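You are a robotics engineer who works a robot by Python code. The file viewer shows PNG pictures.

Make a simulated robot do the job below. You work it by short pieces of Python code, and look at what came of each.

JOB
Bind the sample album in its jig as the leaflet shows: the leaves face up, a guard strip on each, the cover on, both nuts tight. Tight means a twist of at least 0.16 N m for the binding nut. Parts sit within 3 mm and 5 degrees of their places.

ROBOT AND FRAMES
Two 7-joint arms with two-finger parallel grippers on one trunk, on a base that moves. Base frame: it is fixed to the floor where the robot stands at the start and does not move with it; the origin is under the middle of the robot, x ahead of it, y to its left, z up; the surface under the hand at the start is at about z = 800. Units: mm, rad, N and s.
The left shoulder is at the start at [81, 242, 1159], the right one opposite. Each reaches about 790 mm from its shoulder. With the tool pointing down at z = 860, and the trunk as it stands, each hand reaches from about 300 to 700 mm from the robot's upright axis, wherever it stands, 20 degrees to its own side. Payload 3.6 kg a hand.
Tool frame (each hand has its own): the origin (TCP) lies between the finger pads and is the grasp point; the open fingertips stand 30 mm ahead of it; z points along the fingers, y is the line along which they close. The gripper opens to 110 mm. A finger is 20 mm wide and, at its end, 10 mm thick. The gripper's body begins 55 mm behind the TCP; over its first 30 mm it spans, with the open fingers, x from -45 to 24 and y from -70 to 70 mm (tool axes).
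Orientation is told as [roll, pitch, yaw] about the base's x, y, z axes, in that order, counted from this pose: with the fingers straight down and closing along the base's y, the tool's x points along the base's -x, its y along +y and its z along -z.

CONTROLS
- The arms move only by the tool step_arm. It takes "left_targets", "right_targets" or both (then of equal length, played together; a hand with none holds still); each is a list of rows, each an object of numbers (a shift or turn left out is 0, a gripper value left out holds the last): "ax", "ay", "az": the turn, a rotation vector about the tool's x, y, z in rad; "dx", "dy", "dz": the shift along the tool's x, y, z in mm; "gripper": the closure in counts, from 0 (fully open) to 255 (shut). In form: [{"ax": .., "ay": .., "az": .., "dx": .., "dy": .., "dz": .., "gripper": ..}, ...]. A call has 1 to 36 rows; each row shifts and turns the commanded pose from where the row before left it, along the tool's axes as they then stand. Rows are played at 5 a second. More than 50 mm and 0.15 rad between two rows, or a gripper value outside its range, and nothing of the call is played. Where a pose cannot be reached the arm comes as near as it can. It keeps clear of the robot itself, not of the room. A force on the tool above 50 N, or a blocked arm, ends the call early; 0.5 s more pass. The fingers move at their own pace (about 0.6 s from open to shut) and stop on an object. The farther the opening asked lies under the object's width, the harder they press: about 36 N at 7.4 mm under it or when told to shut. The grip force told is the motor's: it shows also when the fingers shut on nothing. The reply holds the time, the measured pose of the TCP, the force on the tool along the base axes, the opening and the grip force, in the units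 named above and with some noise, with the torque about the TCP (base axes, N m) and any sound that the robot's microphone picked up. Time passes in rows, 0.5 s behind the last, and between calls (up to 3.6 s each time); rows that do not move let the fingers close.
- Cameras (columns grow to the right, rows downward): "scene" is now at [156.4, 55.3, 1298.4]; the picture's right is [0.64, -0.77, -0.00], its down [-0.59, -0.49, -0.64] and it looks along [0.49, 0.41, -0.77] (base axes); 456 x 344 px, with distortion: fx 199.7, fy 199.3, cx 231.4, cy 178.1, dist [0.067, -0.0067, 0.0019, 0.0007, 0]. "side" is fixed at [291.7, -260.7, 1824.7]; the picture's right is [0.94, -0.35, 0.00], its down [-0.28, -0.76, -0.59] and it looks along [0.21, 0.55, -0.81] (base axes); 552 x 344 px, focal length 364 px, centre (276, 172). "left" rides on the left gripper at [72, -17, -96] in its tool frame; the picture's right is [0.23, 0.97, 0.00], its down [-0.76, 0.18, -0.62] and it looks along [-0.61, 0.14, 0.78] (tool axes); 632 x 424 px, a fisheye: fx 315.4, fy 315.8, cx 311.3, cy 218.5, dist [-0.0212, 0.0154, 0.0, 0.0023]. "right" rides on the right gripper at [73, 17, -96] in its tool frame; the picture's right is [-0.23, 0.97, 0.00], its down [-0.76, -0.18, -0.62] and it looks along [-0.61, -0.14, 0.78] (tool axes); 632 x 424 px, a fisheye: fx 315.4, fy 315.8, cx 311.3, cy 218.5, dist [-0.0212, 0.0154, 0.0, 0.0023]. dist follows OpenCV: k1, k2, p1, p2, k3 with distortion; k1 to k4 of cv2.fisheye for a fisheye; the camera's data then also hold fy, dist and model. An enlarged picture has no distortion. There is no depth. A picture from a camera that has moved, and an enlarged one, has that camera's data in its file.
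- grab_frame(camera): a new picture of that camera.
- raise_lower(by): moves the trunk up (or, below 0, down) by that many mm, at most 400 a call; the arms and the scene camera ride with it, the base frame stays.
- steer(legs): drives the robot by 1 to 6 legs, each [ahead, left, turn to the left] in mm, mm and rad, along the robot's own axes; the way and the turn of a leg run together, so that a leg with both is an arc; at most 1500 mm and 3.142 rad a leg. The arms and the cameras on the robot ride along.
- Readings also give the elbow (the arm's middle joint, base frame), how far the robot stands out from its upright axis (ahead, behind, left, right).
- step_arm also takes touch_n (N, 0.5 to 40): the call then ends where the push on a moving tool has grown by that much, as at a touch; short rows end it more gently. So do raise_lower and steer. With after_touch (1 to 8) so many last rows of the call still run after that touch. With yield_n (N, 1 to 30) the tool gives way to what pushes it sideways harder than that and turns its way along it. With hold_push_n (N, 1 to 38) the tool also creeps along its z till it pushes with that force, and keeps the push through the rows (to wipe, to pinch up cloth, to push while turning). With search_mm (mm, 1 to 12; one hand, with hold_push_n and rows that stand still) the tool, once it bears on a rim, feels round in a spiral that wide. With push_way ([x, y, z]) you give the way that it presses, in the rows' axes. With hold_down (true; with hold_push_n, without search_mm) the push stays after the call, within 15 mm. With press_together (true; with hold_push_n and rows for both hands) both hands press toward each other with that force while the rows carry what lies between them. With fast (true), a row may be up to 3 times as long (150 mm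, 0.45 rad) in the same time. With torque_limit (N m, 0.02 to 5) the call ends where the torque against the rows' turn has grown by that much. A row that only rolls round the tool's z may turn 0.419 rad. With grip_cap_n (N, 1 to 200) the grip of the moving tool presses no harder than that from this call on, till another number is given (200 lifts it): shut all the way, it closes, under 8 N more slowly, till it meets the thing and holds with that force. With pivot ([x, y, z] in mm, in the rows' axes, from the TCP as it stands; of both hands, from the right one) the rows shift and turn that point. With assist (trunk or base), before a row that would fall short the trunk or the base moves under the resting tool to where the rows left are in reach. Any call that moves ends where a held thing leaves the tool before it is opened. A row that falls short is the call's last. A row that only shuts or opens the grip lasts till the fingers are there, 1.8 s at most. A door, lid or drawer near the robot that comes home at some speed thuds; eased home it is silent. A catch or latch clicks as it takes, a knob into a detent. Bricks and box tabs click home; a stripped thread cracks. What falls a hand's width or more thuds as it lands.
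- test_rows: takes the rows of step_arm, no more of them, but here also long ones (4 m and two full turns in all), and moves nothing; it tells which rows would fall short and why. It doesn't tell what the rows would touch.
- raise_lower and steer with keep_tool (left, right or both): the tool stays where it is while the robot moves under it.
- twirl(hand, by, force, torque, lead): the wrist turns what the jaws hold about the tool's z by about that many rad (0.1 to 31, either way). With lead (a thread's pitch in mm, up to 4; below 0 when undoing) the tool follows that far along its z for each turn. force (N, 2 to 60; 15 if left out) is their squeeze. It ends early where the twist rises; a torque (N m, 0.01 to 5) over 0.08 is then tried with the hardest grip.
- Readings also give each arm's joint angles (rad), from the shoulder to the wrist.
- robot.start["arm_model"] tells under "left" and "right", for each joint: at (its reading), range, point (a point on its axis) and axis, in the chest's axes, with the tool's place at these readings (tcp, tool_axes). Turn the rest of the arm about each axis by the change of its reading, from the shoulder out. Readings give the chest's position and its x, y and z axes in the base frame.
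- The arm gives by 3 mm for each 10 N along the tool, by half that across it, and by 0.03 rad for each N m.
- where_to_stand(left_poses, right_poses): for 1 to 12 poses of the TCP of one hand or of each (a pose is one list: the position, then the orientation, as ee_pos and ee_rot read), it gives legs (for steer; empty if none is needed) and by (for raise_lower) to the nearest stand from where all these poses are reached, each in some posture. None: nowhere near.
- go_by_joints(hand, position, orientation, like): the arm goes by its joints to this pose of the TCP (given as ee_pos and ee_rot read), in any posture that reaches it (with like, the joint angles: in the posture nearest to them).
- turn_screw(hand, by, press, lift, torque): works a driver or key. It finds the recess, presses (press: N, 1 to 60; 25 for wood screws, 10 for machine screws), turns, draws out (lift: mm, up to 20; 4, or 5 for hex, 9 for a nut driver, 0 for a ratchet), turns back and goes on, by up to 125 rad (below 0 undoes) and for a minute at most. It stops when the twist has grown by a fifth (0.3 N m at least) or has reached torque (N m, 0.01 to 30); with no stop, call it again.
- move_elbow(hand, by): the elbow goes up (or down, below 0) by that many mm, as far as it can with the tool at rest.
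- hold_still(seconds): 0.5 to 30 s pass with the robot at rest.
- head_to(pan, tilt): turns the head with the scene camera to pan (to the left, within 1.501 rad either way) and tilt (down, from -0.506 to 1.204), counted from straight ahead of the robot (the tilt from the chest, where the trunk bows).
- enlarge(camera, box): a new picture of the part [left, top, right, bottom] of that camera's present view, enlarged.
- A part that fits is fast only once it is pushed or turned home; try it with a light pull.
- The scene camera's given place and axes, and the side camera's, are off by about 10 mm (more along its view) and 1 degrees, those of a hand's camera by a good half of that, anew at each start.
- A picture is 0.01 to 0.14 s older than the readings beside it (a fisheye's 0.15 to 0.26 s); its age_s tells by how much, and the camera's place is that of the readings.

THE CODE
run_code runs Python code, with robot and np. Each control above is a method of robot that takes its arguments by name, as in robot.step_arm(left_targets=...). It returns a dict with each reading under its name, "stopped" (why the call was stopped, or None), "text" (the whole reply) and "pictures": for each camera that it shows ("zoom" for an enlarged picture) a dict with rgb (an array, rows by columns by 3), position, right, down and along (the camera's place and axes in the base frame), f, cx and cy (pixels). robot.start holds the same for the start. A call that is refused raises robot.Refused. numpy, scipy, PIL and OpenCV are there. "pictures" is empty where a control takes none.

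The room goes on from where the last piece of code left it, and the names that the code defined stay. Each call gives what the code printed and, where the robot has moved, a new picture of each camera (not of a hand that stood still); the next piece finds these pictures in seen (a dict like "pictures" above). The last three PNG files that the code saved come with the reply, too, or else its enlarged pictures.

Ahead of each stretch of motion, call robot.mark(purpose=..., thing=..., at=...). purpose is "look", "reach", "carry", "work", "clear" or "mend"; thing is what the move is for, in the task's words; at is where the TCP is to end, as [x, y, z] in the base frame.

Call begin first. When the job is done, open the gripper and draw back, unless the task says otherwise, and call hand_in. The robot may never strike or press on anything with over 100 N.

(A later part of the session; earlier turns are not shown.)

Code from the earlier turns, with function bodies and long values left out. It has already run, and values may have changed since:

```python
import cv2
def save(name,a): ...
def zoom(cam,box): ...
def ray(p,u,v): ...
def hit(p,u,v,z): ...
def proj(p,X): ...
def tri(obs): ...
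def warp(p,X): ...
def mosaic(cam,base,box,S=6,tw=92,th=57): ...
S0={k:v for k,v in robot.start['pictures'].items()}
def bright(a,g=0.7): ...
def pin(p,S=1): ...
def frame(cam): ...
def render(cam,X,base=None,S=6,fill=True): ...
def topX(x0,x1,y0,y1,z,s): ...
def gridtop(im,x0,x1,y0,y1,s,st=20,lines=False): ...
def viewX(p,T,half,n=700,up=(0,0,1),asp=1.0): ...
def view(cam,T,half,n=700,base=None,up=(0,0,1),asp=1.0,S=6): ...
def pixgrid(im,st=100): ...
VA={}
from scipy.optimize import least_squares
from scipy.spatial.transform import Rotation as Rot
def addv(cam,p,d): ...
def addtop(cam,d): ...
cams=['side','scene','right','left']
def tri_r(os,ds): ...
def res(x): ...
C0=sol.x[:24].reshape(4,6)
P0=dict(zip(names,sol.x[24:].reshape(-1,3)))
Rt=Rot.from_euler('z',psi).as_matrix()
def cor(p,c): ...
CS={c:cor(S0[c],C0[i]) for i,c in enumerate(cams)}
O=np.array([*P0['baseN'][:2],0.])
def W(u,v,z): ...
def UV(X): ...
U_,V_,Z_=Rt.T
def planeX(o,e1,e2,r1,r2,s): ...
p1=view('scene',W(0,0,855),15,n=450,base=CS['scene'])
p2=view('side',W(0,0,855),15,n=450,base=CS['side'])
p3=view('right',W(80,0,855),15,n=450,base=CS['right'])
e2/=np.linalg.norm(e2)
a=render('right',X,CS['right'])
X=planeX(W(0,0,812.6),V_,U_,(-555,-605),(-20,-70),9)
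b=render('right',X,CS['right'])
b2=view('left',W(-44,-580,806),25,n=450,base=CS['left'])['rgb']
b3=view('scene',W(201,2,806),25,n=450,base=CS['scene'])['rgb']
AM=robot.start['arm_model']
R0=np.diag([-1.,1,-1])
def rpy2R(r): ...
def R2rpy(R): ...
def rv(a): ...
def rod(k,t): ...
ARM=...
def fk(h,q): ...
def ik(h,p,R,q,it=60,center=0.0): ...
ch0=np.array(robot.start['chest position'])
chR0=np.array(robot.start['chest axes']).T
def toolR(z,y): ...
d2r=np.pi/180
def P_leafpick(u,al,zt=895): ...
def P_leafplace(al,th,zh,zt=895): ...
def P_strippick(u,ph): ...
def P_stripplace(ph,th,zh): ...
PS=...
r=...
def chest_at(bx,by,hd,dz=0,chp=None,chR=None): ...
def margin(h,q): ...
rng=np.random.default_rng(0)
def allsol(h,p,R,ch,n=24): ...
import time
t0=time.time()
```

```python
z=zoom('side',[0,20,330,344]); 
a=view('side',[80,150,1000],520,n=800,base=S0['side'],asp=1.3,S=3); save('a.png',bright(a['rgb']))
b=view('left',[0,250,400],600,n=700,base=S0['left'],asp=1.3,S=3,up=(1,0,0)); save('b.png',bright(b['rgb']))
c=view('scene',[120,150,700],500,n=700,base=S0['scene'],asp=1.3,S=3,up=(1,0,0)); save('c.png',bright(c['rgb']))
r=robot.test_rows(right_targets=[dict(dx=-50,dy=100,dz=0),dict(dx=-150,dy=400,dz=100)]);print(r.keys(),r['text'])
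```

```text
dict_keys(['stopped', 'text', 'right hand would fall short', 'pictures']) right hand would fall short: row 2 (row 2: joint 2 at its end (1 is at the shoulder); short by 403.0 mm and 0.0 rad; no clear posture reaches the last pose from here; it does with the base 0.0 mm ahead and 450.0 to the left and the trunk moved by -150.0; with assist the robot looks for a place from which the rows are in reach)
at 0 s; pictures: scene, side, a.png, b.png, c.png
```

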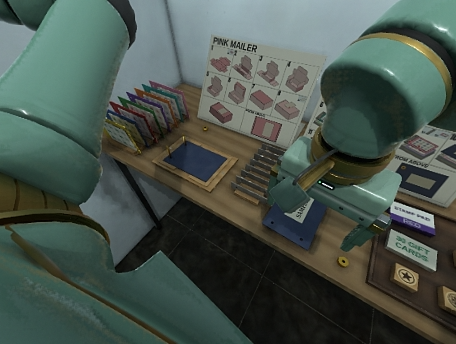

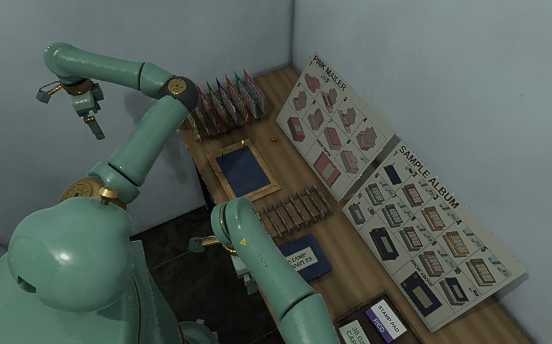

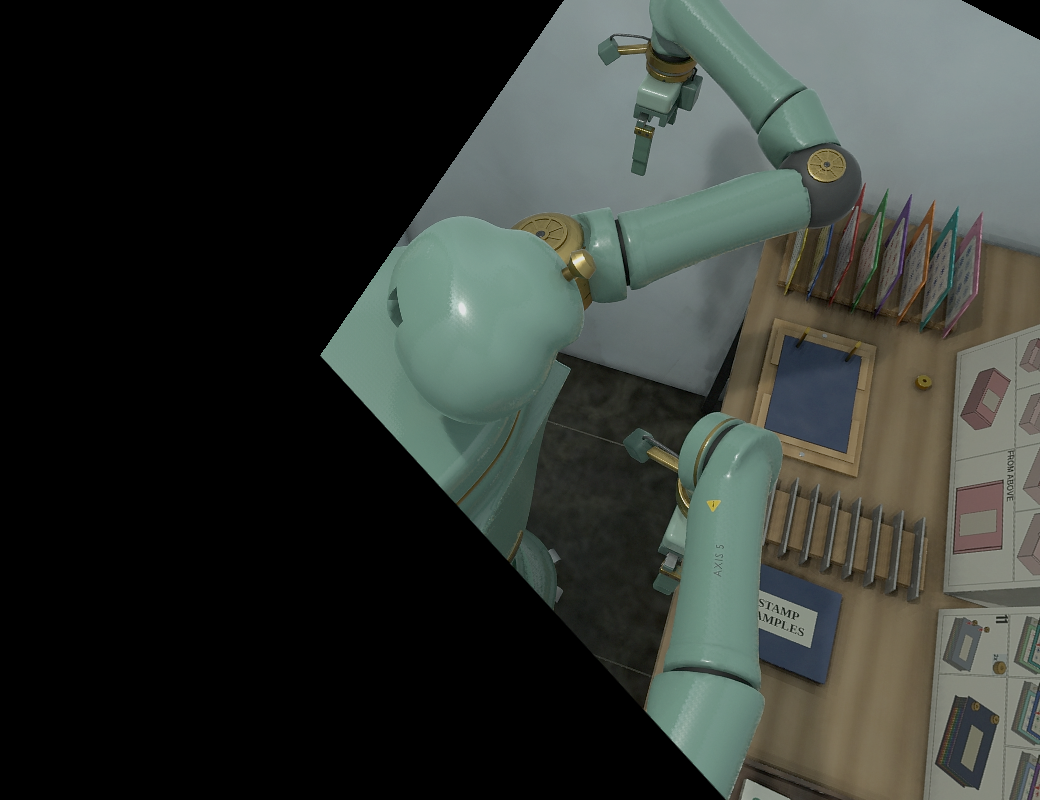

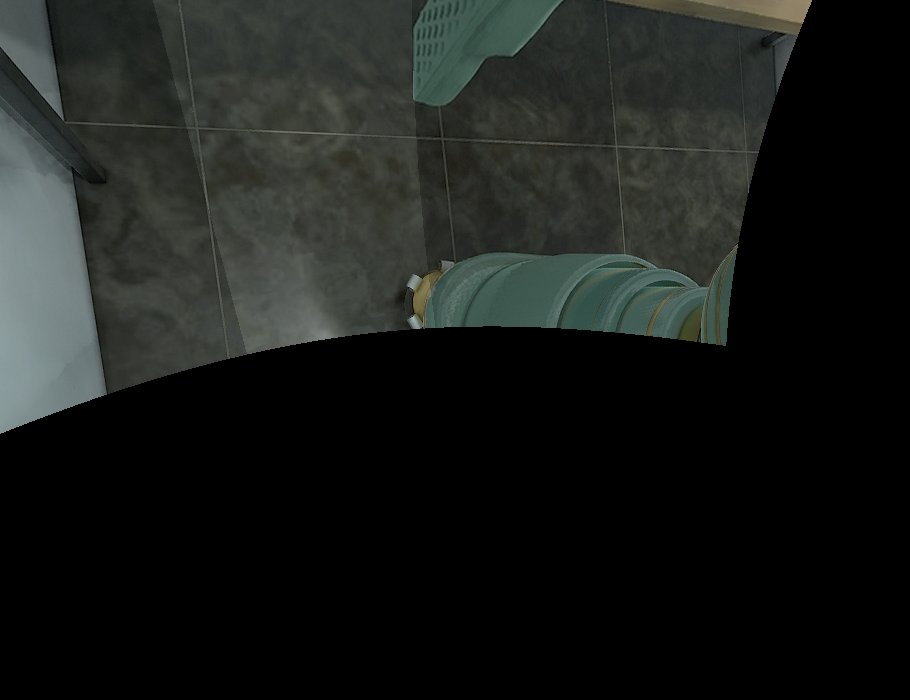

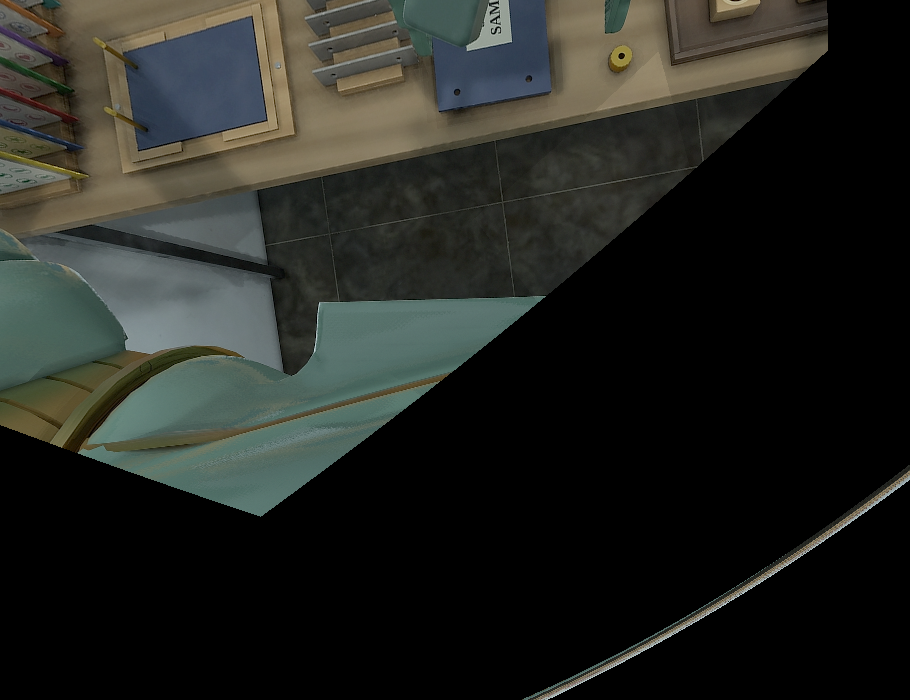

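```python
pl=np.array(robot.start['left_ee_pos']);pr=np.array(robot.start['right_ee_pos'])
a=view('side',pl+[0,0,80],150,n=900,base=CS['side'],asp=0.9)
def draw(im,p,pts,col=(255,255,0),closed=True):
    uv=proj(p,np.array(pts)); cv2.polylines(im,[np.round(uv*16).astype(np.int32)],closed,col,1,cv2.LINE_AA,4)
def box(im,p,pos,R,x,y,z,col=(255,255,0)):
    c=lambda i,j,k: pos+R@np.array([x[i],y[j],z[k]],float)
    for k in(0,1): draw(im,p,[c(0,0,k),c(1,0,k),c(1,1,k),c(0,1,k)],col)
    for i in(0,1):
        for j in(0,1): draw(im,p,[c(i,j,0),c(i,j,1)],col,False)
im=bright(a['rgb']); box(im,a,pl,R0,(-45,24),(-70,70),(-55,-85)); box(im,a,pl,R0,(-10,10),(55,65),(30,-55),(255,0,0));box(im,a,pl,R0,(-10,10),(-55,-65),(30,-55),(255,0,0))
b=view('scene',pr+[0,0,60],120,n=900,base=CS['scene'],asp=0.9)
im2=bright(b['rgb']); box(im2,b,pr,R0,(-45,24),(-70,70),(-55,-85)); box(im2,b,pr,R0,(-10,10),(55,65),(30,-55),(255,0,0));box(im2,b,pr,R0,(-10,10),(-55,-65),(30,-55),(255,0,0))
save('a.png',np.hstack([im,im2]))
b=view('side',pr+[0,0,60],120,n=800,base=CS['side'],asp=1)
im2=bright(b['rgb']); box(im2,b,pr,R0,(-45,24),(-70,70),(-55,-85)); box(im2,b,pr,R0,(-10,10),(55,65),(30,-55),(255,0,0));box(im2,b,pr,R0,(-10,10),(-55,-65),(30,-55),(255,0,0))
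save('b.png',im2)
```

```text
at 0 s; pictures: a.png, b.png
```

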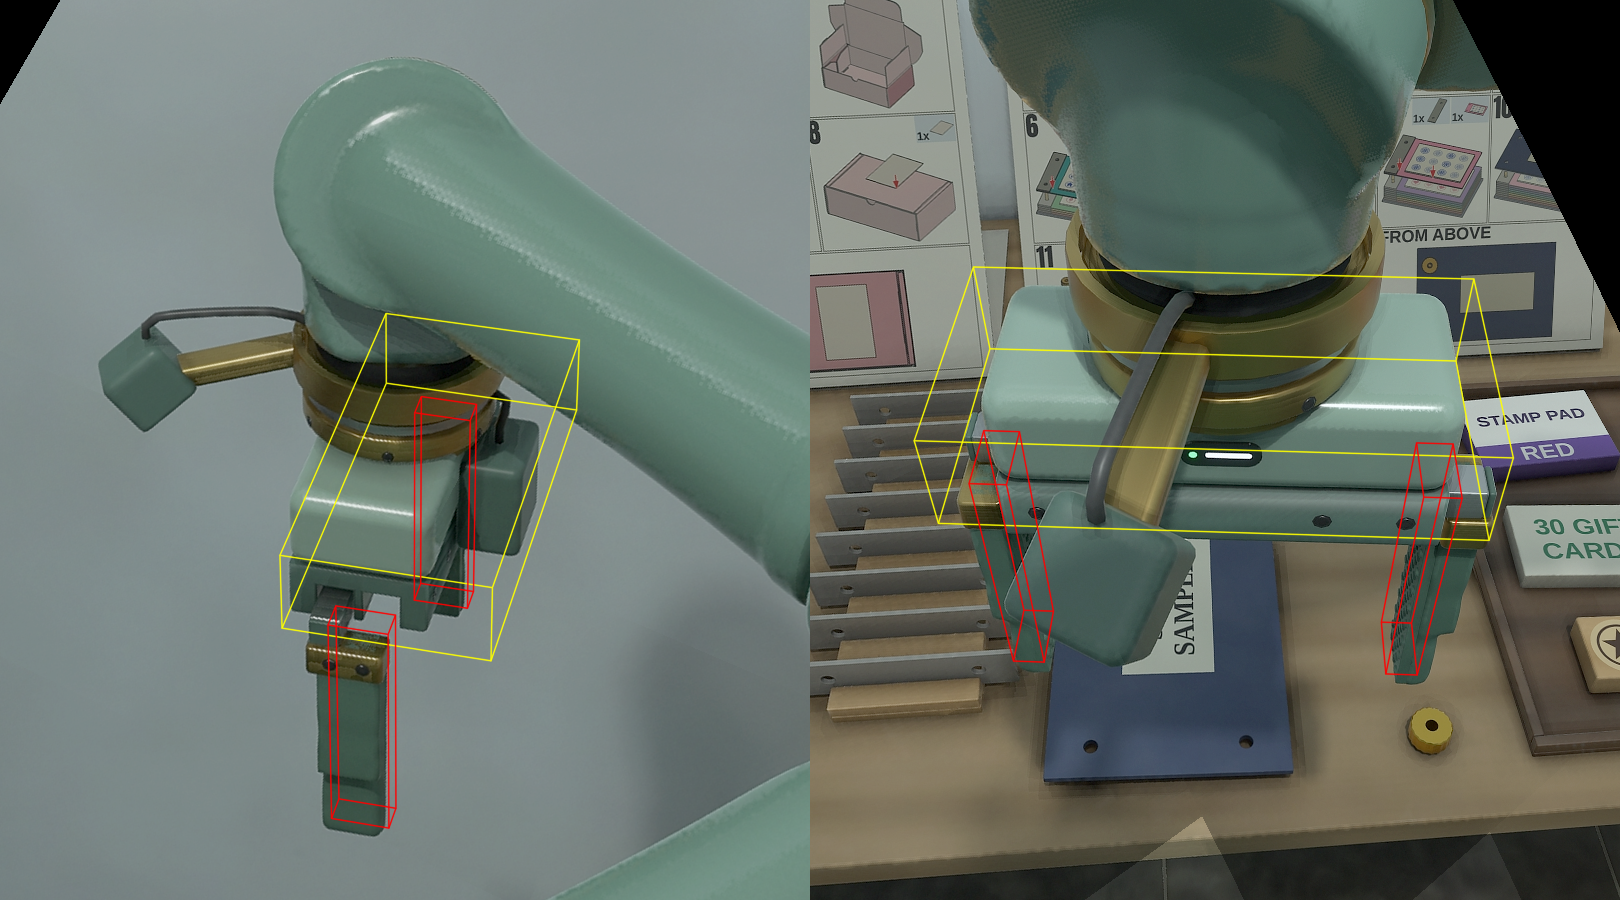

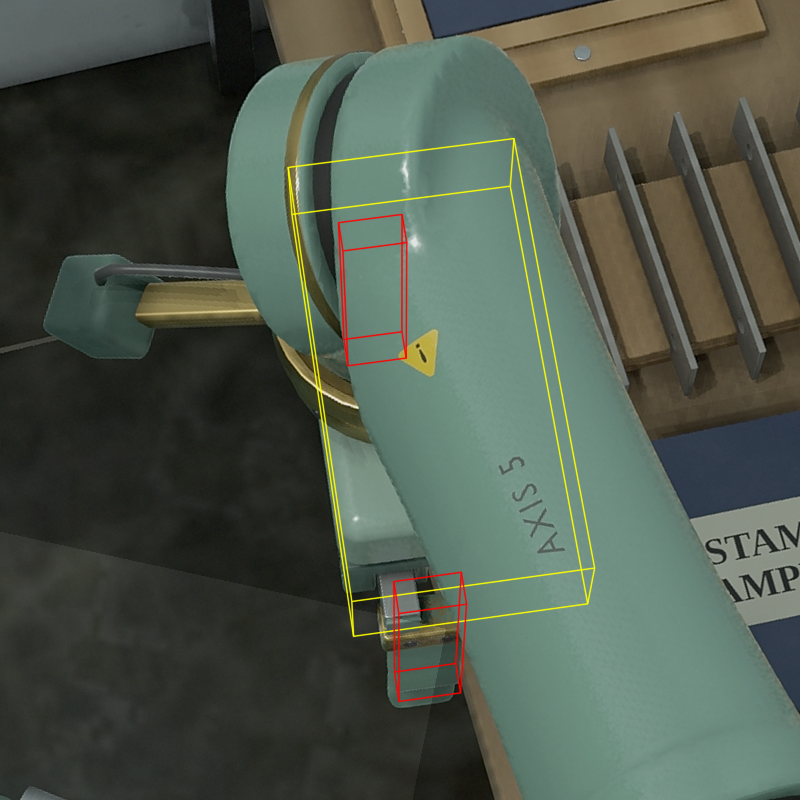

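```python
def manifold(h,p,R,ch,q0,step=0.06,n=70):
    c,cR=ch; pc=cR.T@(p-c);Rc=cR.T@R
    q,e,ps=ik(h,pc,Rc,q0,it=60,center=0.3)
    if e>3e-3: return []
    res=[(q,ps@cR.T+c)]
    for sg in(1,-1):
        qq=q.copy();prev=None;L=[]
        for i in range(n):
            pp,RR,ps,ax=fk(h,qq);J=np.vstack([np.cross(ax,pp-ps).T/300,ax.T]);nv=np.linalg.svd(J)[2][-1]
            if prev is None: nv*=sg
            elif nv@prev<0: nv=-nv
            prev=nv; qq,e,ps=ik(h,pc,Rc,qq+step*nv,it=10)
            if e>3e-3 or margin(h,qq).min()<0.05: break
            L.append((qq,ps@cR.T+c))
        res=res+L if sg==1 else L[::-1]+res
    return res
seeds=dict(lp1=[1.23,.51,-1.63,1.97,.13,-.64,-1.8],lp8=[1.37,.48,-1.46,1.08,-1,.49,-1.21],lpl=[1.05,1.28,-1.48,1.83,-.38,.82,-.6],sp1=[1,1.7,-1.6,2.2,-.56,.6,-2.1],sp8=[.35,1.51,-.76,1.46,-.72,.98,-2.06],spl=[.11,.32,-.98,2.09,-.8,-1.15,-.06])
for st in [(30,280,40),(0,320,35),(0,250,50),(-30,330,45)]:
    ch=chest_at(st[0],st[1],st[2]*d2r); print(st,'shoulder',(ch[0]+ch[1]@ARM['right']['pt'][1]).round())
    for k in('spl','lp8','sp1'):
        Mf=manifold('right',*PS[k],ch,seeds[k],step=0.1,n=30)
        for q,ps in Mf[::max(1,len(Mf)//6)]: print('  ',k,q.round(2),'m',margin('right',q).min().round(2),'elb',UV(ps[3]).round())
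```

```text
(30, 280, 40) shoulder [ 248.  146. 1158.]
   spl [-0.41 -0.35 -0.39  2.09 -0.54 -0.21 -1.41] m 0.05 elb [-382. -343.  902.]
   spl [-0.32 -0.17 -0.5   2.09 -0.94 -0.4  -0.8 ] m 0.23 elb [-341. -378.  878.]
   spl [-0.11  0.14 -0.75  2.09 -0.94 -0.83 -0.32] m 0.42 elb [-244. -421.  852.]
   spl [ 0.21  0.37 -1.08  2.09 -0.74 -1.27  0.05] m 0.42 elb [-133. -428.  859.]
   spl [ 0.56  0.48 -1.46  2.09 -0.46 -1.67  0.4 ] m 0.42 elb [ -43. -402.  891.]
   spl [ 0.91  0.46 -1.82  2.09 -0.13 -2.03  0.78] m 0.42 elb [  19. -354.  937.]
   spl [ 1.19  0.34 -2.12  2.1   0.27 -2.36  1.21] m 0.42 elb [  51. -297.  988.]
   lp8 [ 0.91 -0.12  0.14  1.08 -2.75  1.46 -1.54] m 0.11 elb [ -27. -213.  948.]
   lp8 [ 0.94  0.17 -0.37  1.08 -2.23  1.14 -1.24] m 0.57 elb [  17. -271.  956.]
   lp8 [ 1.11  0.39 -0.9   1.08 -1.69  0.79 -1.09] m 0.79 elb [  61. -309.  998.]
   lp8 [ 1.35  0.48 -1.42  1.08 -1.07  0.51 -1.18] m 0.88 elb [  88. -317. 1051.]
   lp8 [ 1.54  0.47 -1.8   1.08 -0.38  0.39 -1.54] m 0.77 elb [  99. -308. 1092.]
   lp8 [ 1.68  0.42 -2.12  1.08  0.3   0.4  -2.01] m 0.45 elb [ 100. -292. 1126.]
   lp8 [ 1.84  0.29 -2.51  1.08  0.94  0.57 -2.43] m 0.06 elb [  92. -259. 1163.]
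   sp1 [ 0.5   1.88 -1.49  2.21  0.28  0.47 -2.93] m 0.08 elb [ -51. -633. 1224.]
   sp1 [ 0.83  1.89 -1.75  2.21 -0.03  0.44 -2.63] m 0.31 elb [ -74. -647. 1211.]
   sp1 [ 1.15  1.92 -1.98  2.21 -0.36  0.45 -2.33] m 0.31 elb [ -99. -660. 1194.]
   sp1 [ 1.45  1.99 -2.19  2.21 -0.73  0.52 -2.03] m 0.31 elb [-128. -670. 1172.]
   sp1 [ 1.75  2.1  -2.35  2.21 -1.1   0.67 -1.79] m 0.22 elb [-166. -677. 1136.]
   sp1 [ 2.05  2.29 -2.44  2.21 -1.46  0.96 -1.66] m 0.13 elb [-214. -669. 1079.]
(0, 320, 35) shoulder [ 205.  168. 1158.]
   spl [-0.4  -0.35 -0.29  2.14  0.3  -0.29 -2.18] m 0.05 elb [-414. -303.  899.]
   spl [-0.34 -0.18 -0.39  2.14 -0.33 -0.31 -1.43] m 0.22 elb [-385. -340.  879.]
   spl [-0.2   0.08 -0.57  2.14 -0.78 -0.55 -0.66] m 0.38 elb [-318. -392.  859.]
   spl [ 0.13  0.42 -0.96  2.14 -0.75 -1.05 -0.08] m 0.38 elb [-188. -431.  863.]
   spl [ 0.59  0.58 -1.46  2.14 -0.49 -1.53  0.38] m 0.38 elb [ -71. -413.  906.]
   spl [ 1.05  0.52 -1.96  2.14 -0.13 -1.96  0.85] m 0.38 elb [   7. -356.  968.]
   spl [ 1.39  0.32 -2.34  2.14  0.35 -2.35  1.4 ] m 0.23 elb [  39. -276. 1035.]
   lp8 [ 1.78  0.24 -2.49  0.93  0.69  0.69 -2.28] m 0.08 elb [  56. -245. 1148.]
   lp8 [ 1.65  0.35 -2.09  0.93  0.12  0.57 -1.95] m 0.47 elb [  61. -272. 1116.]
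   lp8 [ 1.5   0.4  -1.73  0.93 -0.49  0.58 -1.62] m 0.81 elb [  58. -287. 1083.]
   lp8 [ 1.33  0.4  -1.31  0.93 -1.09  0.7  -1.38] m 0.8 elb [  46. -292. 1044.]
   lp8 [ 1.15  0.3  -0.84  0.93 -1.65  0.93 -1.31] m 0.71 elb [  23. -279. 1003.]
   lp8 [ 1.02  0.13 -0.36  0.93 -2.17  1.2  -1.41] m 0.53 elb [  -7. -247.  973.]
   lp8 [ 0.99 -0.09  0.11  0.93 -2.68  1.47 -1.63] m 0.19 elb [ -36. -200.  967.]
   sp1 [ 2.57  2.51 -2.45  2.05 -1.92  1.64 -1.82] m 0.06 elb [-277. -585.  966.]
   sp1 [ 2.28  2.25 -2.48  2.05 -1.53  1.21 -1.76] m 0.09 elb [-249. -632. 1045.]
   sp1 [ 1.92  2.02 -2.37  2.05 -1.13  0.88 -1.86] m 0.19 elb [-204. -648. 1117.]
   sp1 [ 1.48  1.89 -2.12  2.05 -0.76  0.7  -2.07] m 0.45 elb [-165. -643. 1162.]
   sp1 [ 1.03  1.84 -1.77  2.05 -0.44  0.63 -2.31] m 0.46 elb [-136. -633. 1190.]
   sp1 [ 0.57  1.84 -1.41  2.05 -0.15  0.61 -2.55] m 0.45 elb [-110. -619. 1210.]
   sp1 [ 0.12  1.88 -1.07  2.05  0.16  0.64 -2.83] m 0.17 elb [ -82. -600. 1228.]
(0, 250, 50) shoulder [ 237.  156. 1158.]
   spl [-0.33 -0.34 -0.24  2.12 -0.65 -0.28 -1.19] m 0.06 elb [-372. -353.  889.]
   spl [-0.24 -0.08 -0.4   2.12 -0.93 -0.56 -0.6 ] m 0.32 elb [-310. -397.  864.]
   spl [-0.04  0.26 -0.68  2.12 -0.85 -1.   -0.16] m 0.39 elb [-200. -429.  854.]
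   spl [ 0.26  0.5  -1.03  2.12 -0.62 -1.43  0.2 ] m 0.39 elb [ -95. -421.  875.]
   spl [ 0.61  0.61 -1.43  2.12 -0.35 -1.8   0.55] m 0.39 elb [ -17. -386.  914.]
   spl [ 0.96  0.6  -1.81  2.12 -0.01 -2.14  0.93] m 0.39 elb [  31. -335.  961.]
   spl [ 1.25  0.49 -2.14  2.12  0.38 -2.44  1.37] m 0.39 elb [  53. -278. 1009.]
   lp8 [ 1.83  0.5  -2.5   1.07  0.86  0.57 -2.39] m 0.07 elb [  87. -258. 1160.]
   lp8 [ 1.67  0.62 -2.08  1.07  0.23  0.43 -1.98] m 0.49 elb [  93. -290. 1123.]
   lp8 [ 1.49  0.67 -1.71  1.07 -0.44  0.43 -1.54] m 0.85 elb [  90. -306. 1089.]
   lp8 [ 1.27  0.66 -1.27  1.07 -1.1   0.56 -1.21] m 1.04 elb [  78. -313. 1047.]
   lp8 [ 1.04  0.53 -0.73  1.07 -1.7   0.83 -1.13] m 0.93 elb [  51. -302.  995.]
   lp8 [ 0.91  0.29 -0.2   1.07 -2.24  1.18 -1.29] m 0.62 elb [   9. -263.  955.]
   lp8 [ 0.93  0.01  0.31  1.07 -2.78  1.5  -1.58] m 0.09 elb [ -33. -203.  950.]
   sp1 [ 0.85  1.98 -1.89  2.16  0.26  0.53 -2.93] m 0.07 elb [ -57. -619. 1228.]
   sp1 [ 1.06  2.01 -2.02  2.16  0.03  0.5  -2.71] m 0.29 elb [ -77. -632. 1217.]
   sp1 [ 1.23  2.05 -2.12  2.16 -0.22  0.5  -2.48] m 0.35 elb [ -97. -643. 1205.]
   sp1 [ 1.4   2.11 -2.2   2.16 -0.48  0.52 -2.25] m 0.35 elb [-118. -653. 1189.]
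   sp1 [ 1.56  2.17 -2.27  2.16 -0.76  0.59 -2.04] m 0.3 elb [-142. -661. 1169.]
   sp1 [ 1.73  2.27 -2.32  2.16 -1.03  0.7  -1.87] m 0.24 elb [-171. -666. 1141.]
   sp1 [ 1.91  2.38 -2.35  2.16 -1.29  0.88 -1.75] m 0.18 elb [-203. -664. 1103.]
(-30, 330, 45) shoulder [ 198.  216. 1158.]
   spl [-0.42 -0.27 -0.12  2.24  0.23 -0.29 -1.95] m 0.13 elb [-409. -311.  893.]
   spl [-0.39 -0.1  -0.21  2.24 -0.4  -0.32 -1.2 ] m 0.28 elb [-375. -350.  880.]
   spl [-0.29  0.21 -0.41  2.24 -0.81 -0.61 -0.45] m 0.28 elb [-297. -404.  871.]
   spl [ 0.01  0.61 -0.81  2.24 -0.75 -1.13  0.09] m 0.28 elb [-162. -432.  890.]
   spl [ 0.47  0.8  -1.35  2.24 -0.51 -1.59  0.5 ] m 0.28 elb [ -56. -404.  933.]
   spl [ 0.97  0.78 -1.91  2.24 -0.19 -2.    0.92] m 0.28 elb [  11. -345.  983.]
   spl [ 1.34  0.6  -2.34  2.24  0.25 -2.4   1.43] m 0.22 elb [  44. -267. 1035.]
   lp8 [ 1.84  0.57 -2.49  1.1   0.67  0.67 -2.36] m 0.08 elb [  66. -242. 1160.]
   lp8 [ 1.67  0.68 -2.08  1.1   0.13  0.55 -2.01] m 0.48 elb [  68. -272. 1125.]
   lp8 [ 1.48  0.73 -1.7   1.1  -0.44  0.55 -1.65] m 0.86 elb [  63. -288. 1090.]
   lp8 [ 1.26  0.72 -1.27  1.1  -1.01  0.67 -1.38] m 1.07 elb [  51. -294. 1049.]
   lp8 [ 1.05  0.61 -0.79  1.1  -1.54  0.89 -1.28] m 1.02 elb [  29. -284. 1002.]
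   lp8 [ 0.9   0.41 -0.31  1.1  -2.04  1.19 -1.35] m 0.82 elb [  -2. -251.  962.]
   lp8 [ 0.88  0.17  0.12  1.1  -2.53  1.51 -1.56] m 0.33 elb [ -35. -198.  944.]
   sp1 [ 0.63  1.95 -1.69  1.93  0.11  0.83 -2.93] m 0.07 elb [ -89. -553. 1235.]
   sp1 [ 0.95  1.97 -1.9   1.93 -0.13  0.79 -2.72] m 0.28 elb [-117. -572. 1221.]
   sp1 [ 1.25  2.03 -2.07  1.93 -0.4   0.8  -2.49] m 0.5 elb [-147. -587. 1200.]
   sp1 [ 1.53  2.11 -2.19  1.93 -0.71  0.87 -2.27] m 0.38 elb [-181. -598. 1171.]
   sp1 [ 1.8   2.23 -2.26  1.93 -1.03  1.01 -2.08] m 0.3 elb [-216. -602. 1130.]
   sp1 [ 2.05  2.37 -2.28  1.93 -1.35  1.23 -1.97] m 0.19 elb [-250. -594. 1077.]
at 0 s; pictures: none, as the robot has not moved
```

```python
def toolcam(p,pos,R):
    q=dict(p); q['position']=R.T@(p['position']-pos)
    for k in('right','down','along'): q[k]=R.T@p[k]
    return q
Rr0=rpy2R(robot.start['right_ee_rot']);Rl0=rpy2R(robot.start['left_ee_rot'])
TC={'right':toolcam(S0['right'],pr,Rr0),'left':toolcam(S0['left'],pl,Rl0)}
for h in TC: print(h,[TC[h][k] for k in('position','right','down','along')])
ims=[];FV={}
for h in('right','left'):
    row=[]
    for sg in(-1,1):
        a=view(h,[0,sg*57,-5],48,n=720,base=TC[h],up=(0,0,1)); FV[h,sg]=a
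        im=bright(a['rgb'],0.55); box(im,a,np.zeros(3),np.eye(3),(-10,10),(sg*55,sg*65),(30,-55),(255,0,0)); row.append(im)
    save(h+'_f.png',np.hstack(row))
```

```text
right [array([ 73.488,  17.106, -94.17 ]), array([-0.227,  0.974, -0.001]), array([-0.761, -0.178, -0.623]), array([-0.607, -0.141,  0.782])]
left [array([ 73.425, -19.732, -94.893]), array([ 0.228,  0.974, -0.   ]), array([-0.763,  0.178, -0.622]), array([-0.605,  0.142,  0.783])]
at 0 s; pictures: right_f.png, left_f.png
```

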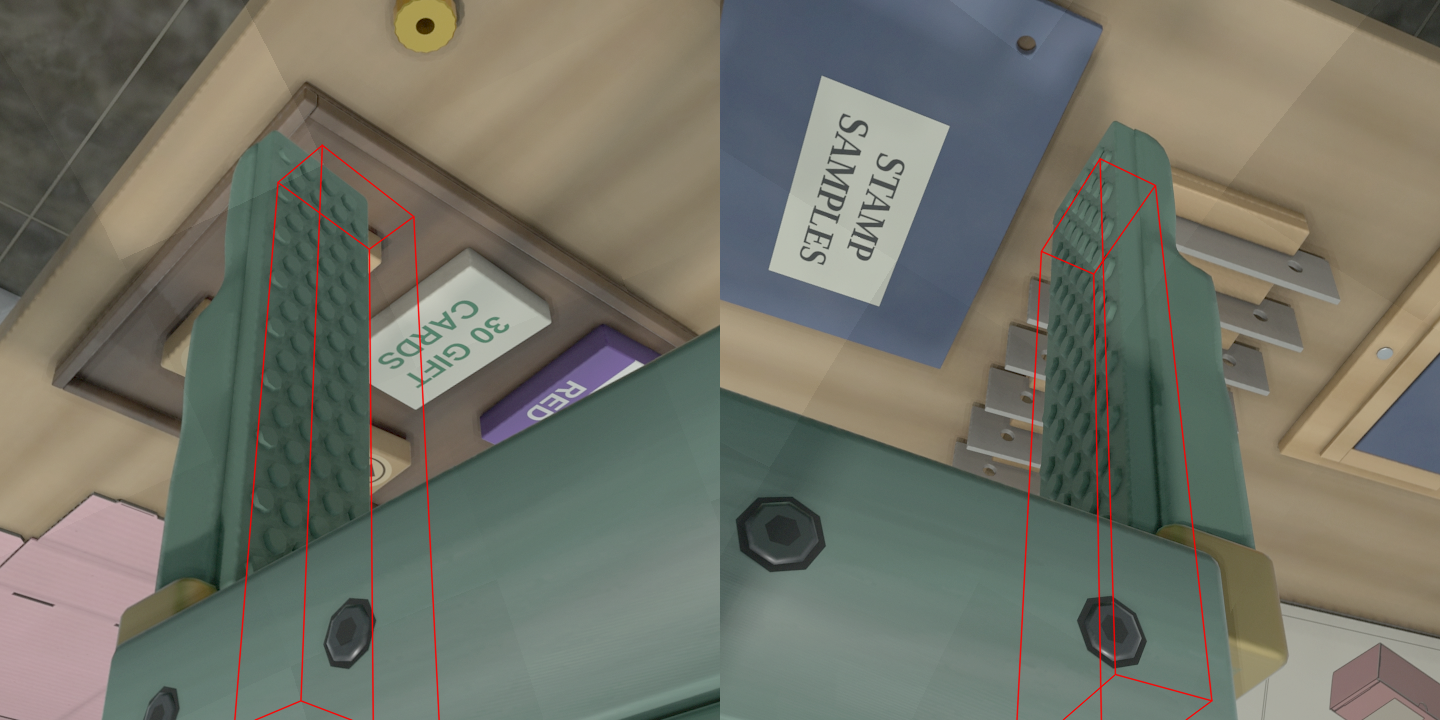

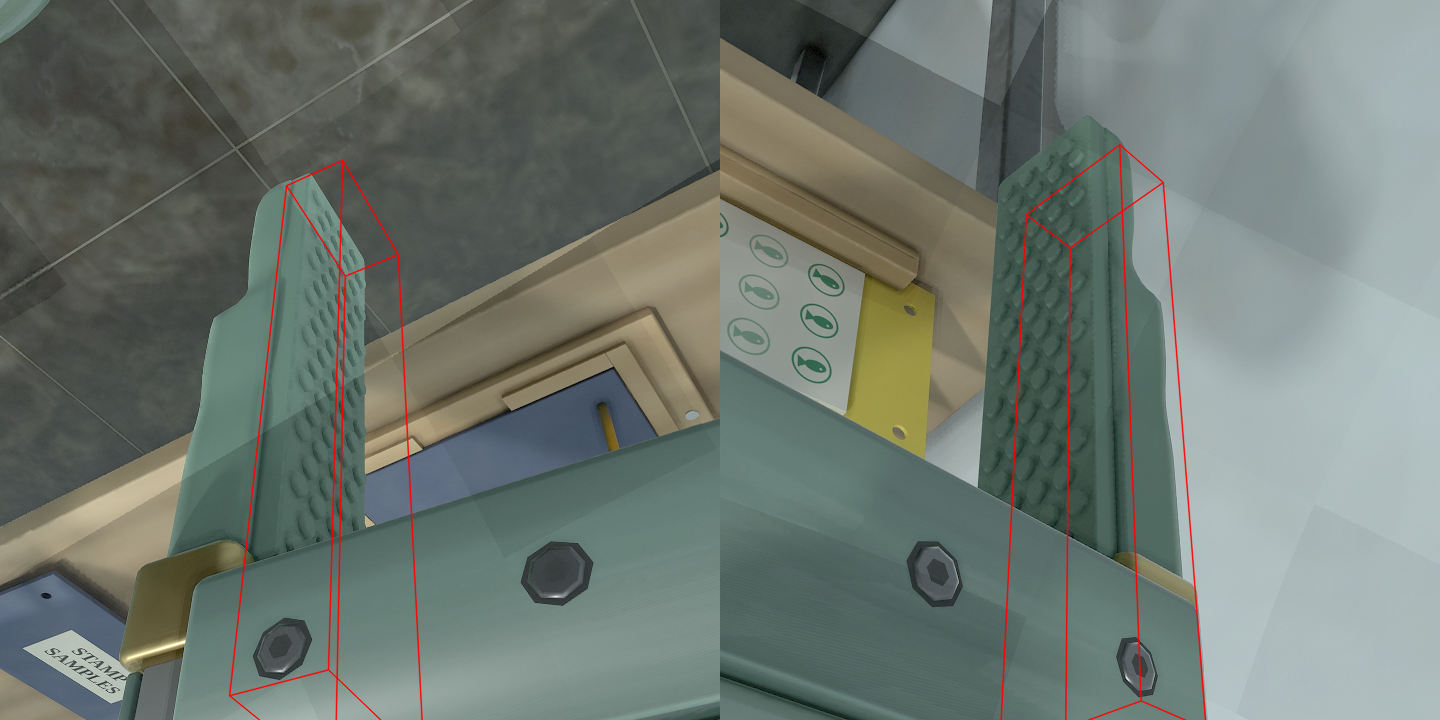

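```python
FP={'right':dict(pts=[(-1,(275,131),(10,-55,30)),(-1,(366,203),(-10,-55,30)),(1,(395,121),(10,55,30)),(1,(334,207),(-10,55,30))],
  ln=[(-1,(371,495),(-10,-55,0),(0,0,1)),(1,(321,495),(-10,55,0),(0,0,1)),(-1,(216,588),(24,0,-55),(0,1,0)),(-1,(718,328),(24,0,-55),(0,1,0)),(1,(0,390),(24,0,-55),(0,1,0)),(1,(490,553),(24,0,-55),(0,1,0))],
  sc=[(-1,(349,633),-1),(1,(61,533),1)]),
 'left':dict(pts=[(-1,(310,174),(10,-55,30)),(-1,(364,259),(-10,-55,30)),(1,(368,115),(10,55,30)),(1,(279,187),(-10,55,30))],
  ln=[(-1,(366,520),(-10,-55,0),(0,0,1)),(1,(258,485),(-10,55,0),(0,0,1)),(-1,(210,577),(24,0,-55),(0,1,0)),(-1,(718,421),(24,0,-55),(0,1,0)),(1,(0,352),(24,0,-55),(0,1,0)),(1,(465,599),(24,0,-55),(0,1,0))],
  sc=[(-1,(557,573),-1),(1,(214,573),1)])}
HC={}
for h in FP:
    def rs(x):
        R=rv(x[3:6]);o=TC[h]['position']+x[:3];out=list(x[:3]/5)+list(x[3:6]/.009)+[x[8]/.7,x[9]/.7]
        for sg,(u,v),X in FP[h]['pts']: out+=list(np.cross(R@ray(FV[h,sg],u,v),np.array(X)-o)/.4)
        for sg,(u,v),X,d in FP[h]['ln']:
            X=np.array(X,float)
            if d[1]: X=X+[x[8],0,x[9]]
            n=np.cross(R@ray(FV[h,sg],u,v),d);n/=np.linalg.norm(n);out.append(n@(X-o)/.2)
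        for sg,(u,v),s in FP[h]['sc']: out+=list(np.cross(R@ray(FV[h,sg],u,v),np.array([24+x[8],s*x[6],x[7]])-o)/.15)
        return np.array(out)
    s=least_squares(rs,[0,0,0,0,0,0,30,-62,0,0],x_scale='jac');print(h,s.x,s.fun.round(1))
    HC[h]=cor(TC[h],s.x[:6]);print(HC[h]['position'])
for i in range(4):
    r=robot.grab_frame(camera='right');print(r['text'],r['pictures']['right']['position'],r['pictures']['right']['along'])
```

```text
right [ -7.481   2.036   2.211   0.001  -0.006  -0.001  24.216 -63.324  -0.292  -0.207] [-1.5  0.4  0.4  0.2 -0.7 -0.2 -0.4 -0.3 -0.1  1.8  1.1 -0.8  0.1 -0.4  0.6  1.5 -0.2 -1.3 -3.4  0.2  0.2 -0.5  1.9 -0.7 -1.  -0.3  0.2 -0.3 -0.1  0.1  0.4
  0. ]
[ 66.007  19.142 -91.96 ]
left [ -0.499   6.71   -1.901   0.003   0.005   0.004  24.341 -62.975  -0.266   0.072] [-0.1  1.3 -0.4  0.3  0.5  0.4 -0.4  0.1 -0.1  1.2  0.3  0.2 -1.7 -0.5 -0.3  1.2 -0.8  0.1  0.   0.  -0.  -0.9  0.2 -0.4 -0.1  0.3 -0.1  0.2 -0.1 -0.2 -0.1
 -0.2]
[ 72.926 -13.022 -96.794]
taken [ 269.5   78.4 1136.9] [ 0.606 -0.142 -0.783]
taken [ 269.5   78.4 1136.9] [ 0.606 -0.142 -0.783]
taken [ 269.5   78.4 1136.9] [ 0.606 -0.142 -0.783]
taken [ 269.5   78.4 1136.9] [ 0.606 -0.142 -0.783]
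at 0 s; pictures: none, as the robot has not moved
```

```python
ST=(-20,330,44*d2r); chS=chest_at(*ST)
def rel(p,R,st=ST):
    Rz=rod(Z_,st[2]); return Rz.T@(p-[st[0],st[1],0]),Rz.T@R
qL0=np.array(robot.start['left_joint angles']);qR0=np.array(robot.start['right_joint angles'])
def obs_pose(cu,cv,cz,off=22):
    c=W(cu,cv,cz);a=W(30,-20,845)-c;a/=np.linalg.norm(a);s=np.cross(a,Z_);s/=np.linalg.norm(s)
    z=rod(s,-off*d2r)@a; x=rod(s,-np.pi/2)@z; R=np.stack([x,np.cross(z,x),z],1)
    return c-R@HC['left']['position'],R
for cc in [(-260,150,990),(-230,150,1000),(-230,130,1030)]:
    p,R=obs_pose(*cc);pr_,Rr_=rel(p,R);print(cc,'tcp',UV(p).round(),'rel',pr_.round(),R2rpy(Rr_))
    for q,ps in allsol('left',p,R,chS,n=30): print('   ',q.round(2),'m',margin('left',q).min().round(2),'elb',UV(ps[3]).round(),'wr',UV(ps[5]).round(),'dq',np.abs(q-qL0).max().round(2))
```

```text
(-260, 150, 990) tcp [-150.  101.  972.] rel [390.  21. 972.] [ 0.    -0.78  -1.182]
    [ 1.89  0.71 -1.93  2.37 -2.43  0.77 -2.54] m 0.14 elb [-438.  387. 1186.] wr [-265.  168. 1108.] dq 3.12
    [ 1.1   0.67 -1.1   2.37  1.39 -1.42  0.74] m 0.14 elb [-462.  358. 1013.] wr [-265.  168. 1108.] dq 3.54
    [ 0.84  0.52 -0.82  2.37 -2.73  1.72  2.79] m 0.14 elb [-460.  312.  949.] wr [-265.  168. 1108.] dq 3.28
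(-230, 150, 1000) tcp [-123.   96.  976.] rel [408.   1. 976.] [ 0.    -0.724 -1.231]
    [ 1.27  0.61 -1.22  2.25  1.48 -1.38  0.71] m 0.26 elb [-428.  362. 1044.] wr [-229.  165. 1118.] dq 3.51
    [ 1.01  0.49 -0.94  2.25 -2.63  1.68  2.81] m 0.19 elb [-426.  324.  979.] wr [-229.  165. 1118.] dq 3.18
    [ 2.05  0.57 -2.04  2.25 -2.22  0.63 -2.57] m 0.27 elb [-404.  367. 1228.] wr [-229.  165. 1118.] dq 3.23
(-230, 130, 1030) tcp [-123.   83.  995.] rel [401.  -9. 995.] [-0.    -0.634 -1.175]
    [ 1.41  0.53 -1.27  2.25  1.58 -1.52  0.92] m 0.27 elb [-395.  359. 1075.] wr [-220.  140. 1148.] dq 3.65
    [ 1.18  0.44 -1.04  2.25 -2.64  1.8   2.95] m 0.05 elb [-392.  331. 1015.] wr [-220.  140. 1148.] dq 3.2
    [ 2.15  0.48 -2.03  2.25 -2.1   0.73 -2.53] m 0.27 elb [-387.  347. 1262.] wr [-220.  140. 1148.] dq 3.21
at 0 s; pictures: none, as the robot has not moved
```

```python
def fkw(h,q,ch):
    p,R,ps,ax=fk(h,q);c,cR=ch;return c+cR@p,cR@R,ps@cR.T+c
def camw(h,p,R):
    q=dict(HC[h]);q['position']=p+R@HC[h]['position']
    for k in('right','down','along'): q[k]=R@HC[h][k]
    return q
def segd(a,b,c,d):
    t=np.linspace(0,1,9)[:,None];A=a+(b-a)*t;Bq=c+(d-c)*t;return np.linalg.norm(A[:,None]-Bq[None],axis=2).min()
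def costL(q,verbose=False):
    p,R,ps=fkw('left',q,chS);cam=camw('left',p,R);hinge=lambda x:max(0,x)
    uv=proj(cam,np.array([W(0,0,865),W(80,0,865),W(0,0,812)]))
    out=list((q-qL0)*[.3,.2,.2,.2,.15,.15,.1])
    for u,v in uv: out+=[hinge(v-215)/10,hinge(50-v)/10,hinge(235-u)/10,hinge(u-385)/10]
    e,w,t,c=UV(ps[3]),UV(ps[5]),UV(p+30*R[:,2]),UV(cam['position'])
    out+=[hinge(e[1]-215)/10,hinge(w[1]-215)/10,hinge(c[1]-240)/10,hinge(t[0]+185)/10,hinge(110-t[1])/10,hinge(930-c[2])/10,hinge(870-t[2])/10]
    out+=[hinge(np.linalg.norm(c-[40,0,850])-380)/60]
    out+=[hinge(.3-m)*8 for m in margin('left',q)]
    # trunk: chest front at x=+110 of the chest frame
    pc,Rc,pcs,_=fk('left',q)
    for X in(pcs[5],pc,(pcs[3]+pcs[5])/2,pcs[3]):
        d=np.hypot(hinge(X[0]-110),hinge(abs(X[1])-150)); out.append(hinge(95-d)/10)
    if verbose: print(q.round(2),'elb',e.round(),'wr',w.round(),'tip',t.round(),'cam',c.round(),uv.round().tolist(),'z',(R[:,2]@Rt).round(2),'x',(R[:,0]@Rt).round(2))
    return np.array(out)
lo,hi=ARM['left']['rng'].T;sols=[]
for i in range(24):
    q=np.array([.2,.1,-.7,1.8,0,0,0])+rng.uniform(-1,1,7)*[.4,.2,.4,.3,2.2,2,2.4]
    s=least_squares(costL,np.clip(q,lo+.1,hi-.1),bounds=(lo,hi),max_nfev=40);sols.append((s.cost,s.x))
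sols.sort(key=lambda a:a[0])
for c,q in sols[:10]: print(round(c,2),end=' ');costL(q,True)
```

```text
0.32 [-0.05  0.67 -0.5   2.11 -1.25  0.53 -1.24] elb [-666.  215.  906.] wr [-378.  215.  873.] tip [-185.  110.  870.] cam [-273.  210.  930.] [[313.0, 82.0], [290.0, 51.0], [282.0, 116.0]] z [ 0.88 -0.48 -0.01] x [0.24 0.41 0.88]
0.32 [-0.06  0.67 -0.49  2.11 -1.27  0.54 -1.22] elb [-666.  213.  905.] wr [-378.  215.  874.] tip [-185.  110.  870.] cam [-273.  211.  930.] [[313.0, 82.0], [291.0, 50.0], [282.0, 115.0]] z [ 0.88 -0.48 -0.02] x [0.24 0.41 0.88]
0.33 [-0.07  0.67 -0.43  2.22 -1.49  0.55 -0.45] elb [-667.  214.  906.] wr [-378.  215.  905.] tip [-185.  110.  898.] cam [-262.  230.  930.] [[288.0, 90.0], [283.0, 50.0], [245.0, 106.0]] z [ 0.88 -0.48 -0.03] x [0.42 0.74 0.53]
0.34 [-0.09  0.72 -0.7   2.21  1.15  0.09  1.78] elb [-680.  215.  914.] wr [-401.  152.  871.] tip [-185.  110.  870.] cam [-313.  112.  941.] [[376.0, 67.0], [353.0, 58.0], [385.0, 112.0]] z [ 0.98 -0.19 -0.  ] x [-0.09 -0.47  0.88]
0.34 [-0.09  0.72 -0.7   2.21  1.15  0.09  1.78] elb [-680.  215.  914.] wr [-401.  152.  871.] tip [-185.  110.  870.] cam [-313.  112.  941.] [[376.0, 67.0], [353.0, 58.0], [385.0, 112.0]] z [ 0.98 -0.19 -0.  ] x [-0.09 -0.47  0.88]
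0.34 [-0.09  0.72 -0.7   2.21  1.15  0.09  1.78] elb [-680.  215.  914.] wr [-401.  152.  871.] tip [-185.  110.  870.] cam [-313.  112.  941.] [[376.0, 67.0], [353.0, 58.0], [385.0, 112.0]] z [ 0.98 -0.19 -0.  ] x [-0.09 -0.47  0.88]
0.34 [ 0.    0.64 -0.57  1.98 -0.63  0.72 -2.06] elb [-650.  215.  899.] wr [-367.  215.  842.] tip [-185.  110.  906.] cam [-287.  212.  930.] [[261.0, 155.0], [235.0, 130.0], [239.0, 194.0]] z [ 0.83 -0.48  0.29] x [-0.06  0.44  0.9 ]
0.34 [-0.09  0.72 -0.71  2.22  1.43  0.1   1.53] elb [-680.  215.  915.] wr [-401.  150.  873.] tip [-185.  110.  870.] cam [-312.  113.  943.] [[379.0, 68.0], [355.0, 58.0], [385.0, 113.0]] z [ 0.98 -0.18 -0.01] x [-0.07 -0.43  0.9 ]
0.34 [-0.08  0.7  -0.58  2.14 -0.9   0.3  -1.62] elb [-674.  215.  911.] wr [-390.  189.  865.] tip [-185.  110.  870.] cam [-290.  193.  930.] [[330.0, 101.0], [308.0, 74.0], [303.0, 137.0]] z [ 0.93 -0.36  0.02] x [0.12 0.35 0.93]
0.34 [-0.1   0.71 -0.6   2.22  1.81 -0.16  0.96] elb [-679.  215.  914.] wr [-394.  176.  881.] tip [-185.  110.  870.] cam [-316.  105.  936.] [[345.0, 50.0], [322.0, 50.0], [371.0, 90.0]] z [ 0.95 -0.3  -0.05] x [-0.19 -0.71  0.68]
at 0 s; pictures: none, as the robot has not moved
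```

```python
cl=camw('left',pl,Rl0)
print('wall floor line',UV(hit(cl,np.array([388,378,368,352]),np.array([2,50,100,195]),0)))
print('wall floor line scene',UV(hit(CS['scene'],np.array([115,135,160,182]),np.array([266,246,221,198]),0)))
# leaflet lean: top-left corner of the pink mailer leaflet
Xc,rr=tri([(CS['scene'],212,36),(CS['side'],315.5,52)]);print('leaflet top',UV(Xc),rr)
qLp=np.array([-0.07,0.67,-0.43,2.22,-1.49,0.55,-0.45]); ch00=(ch0,chR0)
pLp,RLp,_=fkw('left',qLp,ch00);print(pLp,R2rpy(RLp))
def jpath(h,qa,qb,ch,n=9):
    a=fkw(h,qa,ch)[0];b=fkw(h,qb,ch)[0];d=(b-a)/np.linalg.norm(b-a)
    for t in np.linspace(0,1,n):
        p,R,ps=fkw(h,qa+(qb-qa)*t,ch);print('  tcp',p.round(),'uv',UV(p).round(),'off',np.linalg.norm(np.cross(p-a,d)).round(),'wr',ps[5].round(),'elb',ps[3].round())
jpath('left',qL0,qLp,ch00)
p,R=P_leafpick(34,20);p=p-110*R[:,2]
pRp,RRp=rel(p,R);print('right',UV(p),pRp,R2rpy(RRp))
Mf=manifold('right',p,R,chS,seeds['lp1'],step=.1,n=25)
for q,ps in Mf[::4]: print(q.round(2),margin('right',q).min().round(2),UV(ps[3]).round())
```

```text
wall floor line [[-453.218  361.199    0.   ]
 [-262.9    355.377    0.   ]
 [ -59.     352.794    0.   ]
 [ 388.877  368.029    0.   ]]
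wall floor line scene [[-360.447  367.334    0.   ]
 [-216.96   362.738    0.   ]
 [  -4.738  355.671    0.   ]
 [ 226.871  354.072    0.   ]]
leaflet top [ 406.762   88.465 1053.938] [np.float64(0.3550762566691031), np.float64(0.3550762566693032)]
[354.636  77.693 899.547] [ 1.531  0.568 -2.744]
  tcp [  88.  597. 1086.] uv [-309.  100. 1086.] off 0.0 wr [  88.  597. 1276.] elb [ 320.  432. 1225.]
  tcp [  14.  545. 1170.] uv [-388.   57. 1170.] off 123.0 wr [ 125.  568. 1323.] elb [ 329.  433. 1168.]
  tcp [  19.  476. 1282.] uv [-391.  -13. 1282.] off 241.0 wr [ 190.  530. 1346.] elb [ 324.  433. 1109.]
  tcp [ 103.  395. 1365.] uv [-317. -102. 1365.] off 332.0 wr [ 267.  487. 1334.] elb [ 306.  432. 1053.]
  tcp [ 231.  313. 1375.] uv [-200. -199. 1375.] off 372.0 wr [ 338.  439. 1283.] elb [ 274.  431. 1001.]
  tcp [ 351.  236. 1305.] uv [ -89. -289. 1305.] off 350.0 wr [ 385.  390. 1198.] elb [230. 430. 957.]
  tcp [ 422.  171. 1176.] uv [ -27. -361. 1176.] off 267.0 wr [ 393.  341. 1094.] elb [175. 428. 925.]
  tcp [ 421.  119. 1027.] uv [ -33. -413. 1027.] off 143.0 wr [356. 294. 990.] elb [113. 427. 907.]
  tcp [355.  78. 900.] uv [-104. -447.  900.] off 0.0 wr [277. 251. 906.] elb [ 46. 425. 907.]
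right [ 34.      0.443 942.883] [ 475.182 -169.961  942.883] [ 0.     1.222 -2.223]
[ 0.95  1.22 -1.22  2.18  1.01 -0.2  -2.92] 0.09 [  16. -460. 1070.]
[ 1.1   1.23 -1.39  2.18  0.79 -0.15 -2.69] 0.31 [  23. -457. 1084.]
[ 1.21  1.24 -1.52  2.18  0.54 -0.13 -2.43] 0.34 [  27. -454. 1094.]
[ 1.3   1.24 -1.62  2.18  0.28 -0.11 -2.16] 0.34 [  30. -452. 1101.]
[ 1.38  1.23 -1.71  2.18  0.01 -0.11 -1.88] 0.34 [  33. -450. 1108.]
[ 1.45  1.23 -1.79  2.18 -0.25 -0.12 -1.6 ] 0.34 [  35. -447. 1114.]
[ 1.54  1.22 -1.89  2.18 -0.51 -0.13 -1.32] 0.34 [  38. -444. 1122.]
[ 1.64  1.21 -2.01  2.18 -0.75 -0.16 -1.05] 0.34 [  42. -439. 1132.]
[ 1.78  1.18 -2.18  2.18 -0.95 -0.22 -0.79] 0.34 [  47. -432. 1147.]
[ 1.95  1.12 -2.39  2.18 -1.07 -0.32 -0.56] 0.17 [  53. -417. 1170.]
at 0 s; pictures: none, as the robot has not moved
```

```python
qRp=Mf[20][0]; print(qRp); jpath('right',qR0,qRp,ch00,n=7)
def costvia(qv):
    out=[];hinge=lambda x:max(0,x);prev=None
    for qa,qb in((qL0,qv),(qv,qLp)):
        a=fkw('left',qa,ch00)[0];b=fkw('left',qb,ch00)[0];d=(b-a)/np.linalg.norm(b-a)
        for t in np.linspace(0,1,7)[1:]:
            q=qa+(qb-qa)*t;p,R,ps=fkw('left',q,ch00)
            if prev is not None: out+=list((p-prev)/100)
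            prev=p
            out.append(hinge(np.linalg.norm(np.cross(p-a,d))-120)/10)
            tip=UV(p+30*R[:,2])
            out.append(hinge(min(tip[0]+190,tip[1]+250,1030-tip[2]))/10); out.append(hinge(890-p[2])/10)
            out+=[hinge(UV(X)[1]-200)/10 for X in(p,ps[5],ps[3])]
            out+=[hinge(.15-m)*10 for m in margin('left',q)]
            pc,Rc,pcs,_=fk('left',q)
            for X in(pcs[5],pc):
                dd=np.hypot(hinge(X[0]-110),hinge(abs(X[1])-300)); out.append(hinge(110-dd)/10)
    out+=list((qv-(qL0+qLp)/2)*.5)
    return np.array(out)
s=least_squares(costvia,(qL0+qLp)/2);qLv=s.x;print(qLv,s.cost);jpath('left',qL0,qLv,ch00,6);jpath('left',qLv,qLp,ch00,6)
```

```text
[ 1.452  1.229 -1.792  2.177 -0.252 -0.116 -1.604]
  tcp [ 341.   61. 1042.] uv [-119. -462. 1042.] off 0.0 wr [ 342.   61. 1232.] elb [ 378. -226. 1255.]
  tcp [ 341.   48. 1026.] uv [-121. -475. 1026.] off 13.0 wr [ 388.    1. 1204.] elb [ 384. -288. 1222.]
  tcp [ 347.   37. 1021.] uv [-116. -486. 1021.] off 13.0 wr [ 418.  -62. 1167.] elb [ 374. -348. 1189.]
  tcp [ 369.   19. 1022.] uv [ -96. -506. 1022.] off 4.0 wr [ 431. -128. 1124.] elb [ 349. -404. 1158.]
  tcp [ 408.  -16. 1015.] uv [ -62. -546. 1015.] off 21.0 wr [ 426. -193. 1081.] elb [ 311. -454. 1133.]
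  tcp [451. -79. 989.] uv [ -27. -613.  989.] off 27.0 wr [ 404. -255. 1041.] elb [ 261. -495. 1118.]
  tcp [ 475. -170.  943.] uv [ -13. -707.  943.] off 0.0 wr [ 367. -312. 1008.] elb [ 205. -527. 1114.]
[ 0.268 -0.101  0.648  1.87  -1.254  2.6   -0.331] 2.7951065775952615
  tcp [  88.  597. 1086.] uv [-309.  100. 1086.] off 0.0 wr [  88.  597. 1276.] elb [ 320.  432. 1225.]
  tcp [  95.  553. 1128.] uv [-307.   56. 1128.] off 49.0 wr [ 189.  581. 1291.] elb [ 353.  396. 1142.]
  tcp [ 130.  505. 1160.] uv [-278.    3. 1160.] off 84.0 wr [ 290.  553. 1249.] elb [ 350.  356. 1046.]
  tcp [ 185.  450. 1162.] uv [-230.  -57. 1162.] off 93.0 wr [ 364.  513. 1158.] elb [308. 315. 955.]
  tcp [ 238.  388. 1124.] uv [-184. -125. 1124.] off 65.0 wr [ 388.  463. 1036.] elb [232. 271. 885.]
  tcp [ 264.  318. 1054.] uv [-166. -197. 1054.] off 0.0 wr [356. 403. 910.] elb [134. 227. 849.]
  tcp [ 264.  318. 1054.] uv [-166. -197. 1054.] off 0.0 wr [356. 403. 910.] elb [134. 227. 849.]
  tcp [ 321.  252. 1067.] uv [-118. -270. 1067.] off 62.0 wr [367. 383. 938.] elb [116. 270. 848.]
  tcp [ 362.  186. 1045.] uv [ -84. -340. 1045.] off 86.0 wr [368. 349. 949.] elb [ 98. 312. 853.]
  tcp [382. 132. 999.] uv [ -71. -396.  999.] off 78.0 wr [354. 311. 943.] elb [ 79. 352. 865.]
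  tcp [379.  96. 946.] uv [ -78. -432.  946.] off 46.0 wr [324. 276. 927.] elb [ 61. 390. 883.]
  tcp [355.  78. 900.] uv [-104. -447.  900.] off 0.0 wr [277. 251. 906.] elb [ 46. 425. 907.]
at 0 s; pictures: none, as the robot has not moved
```

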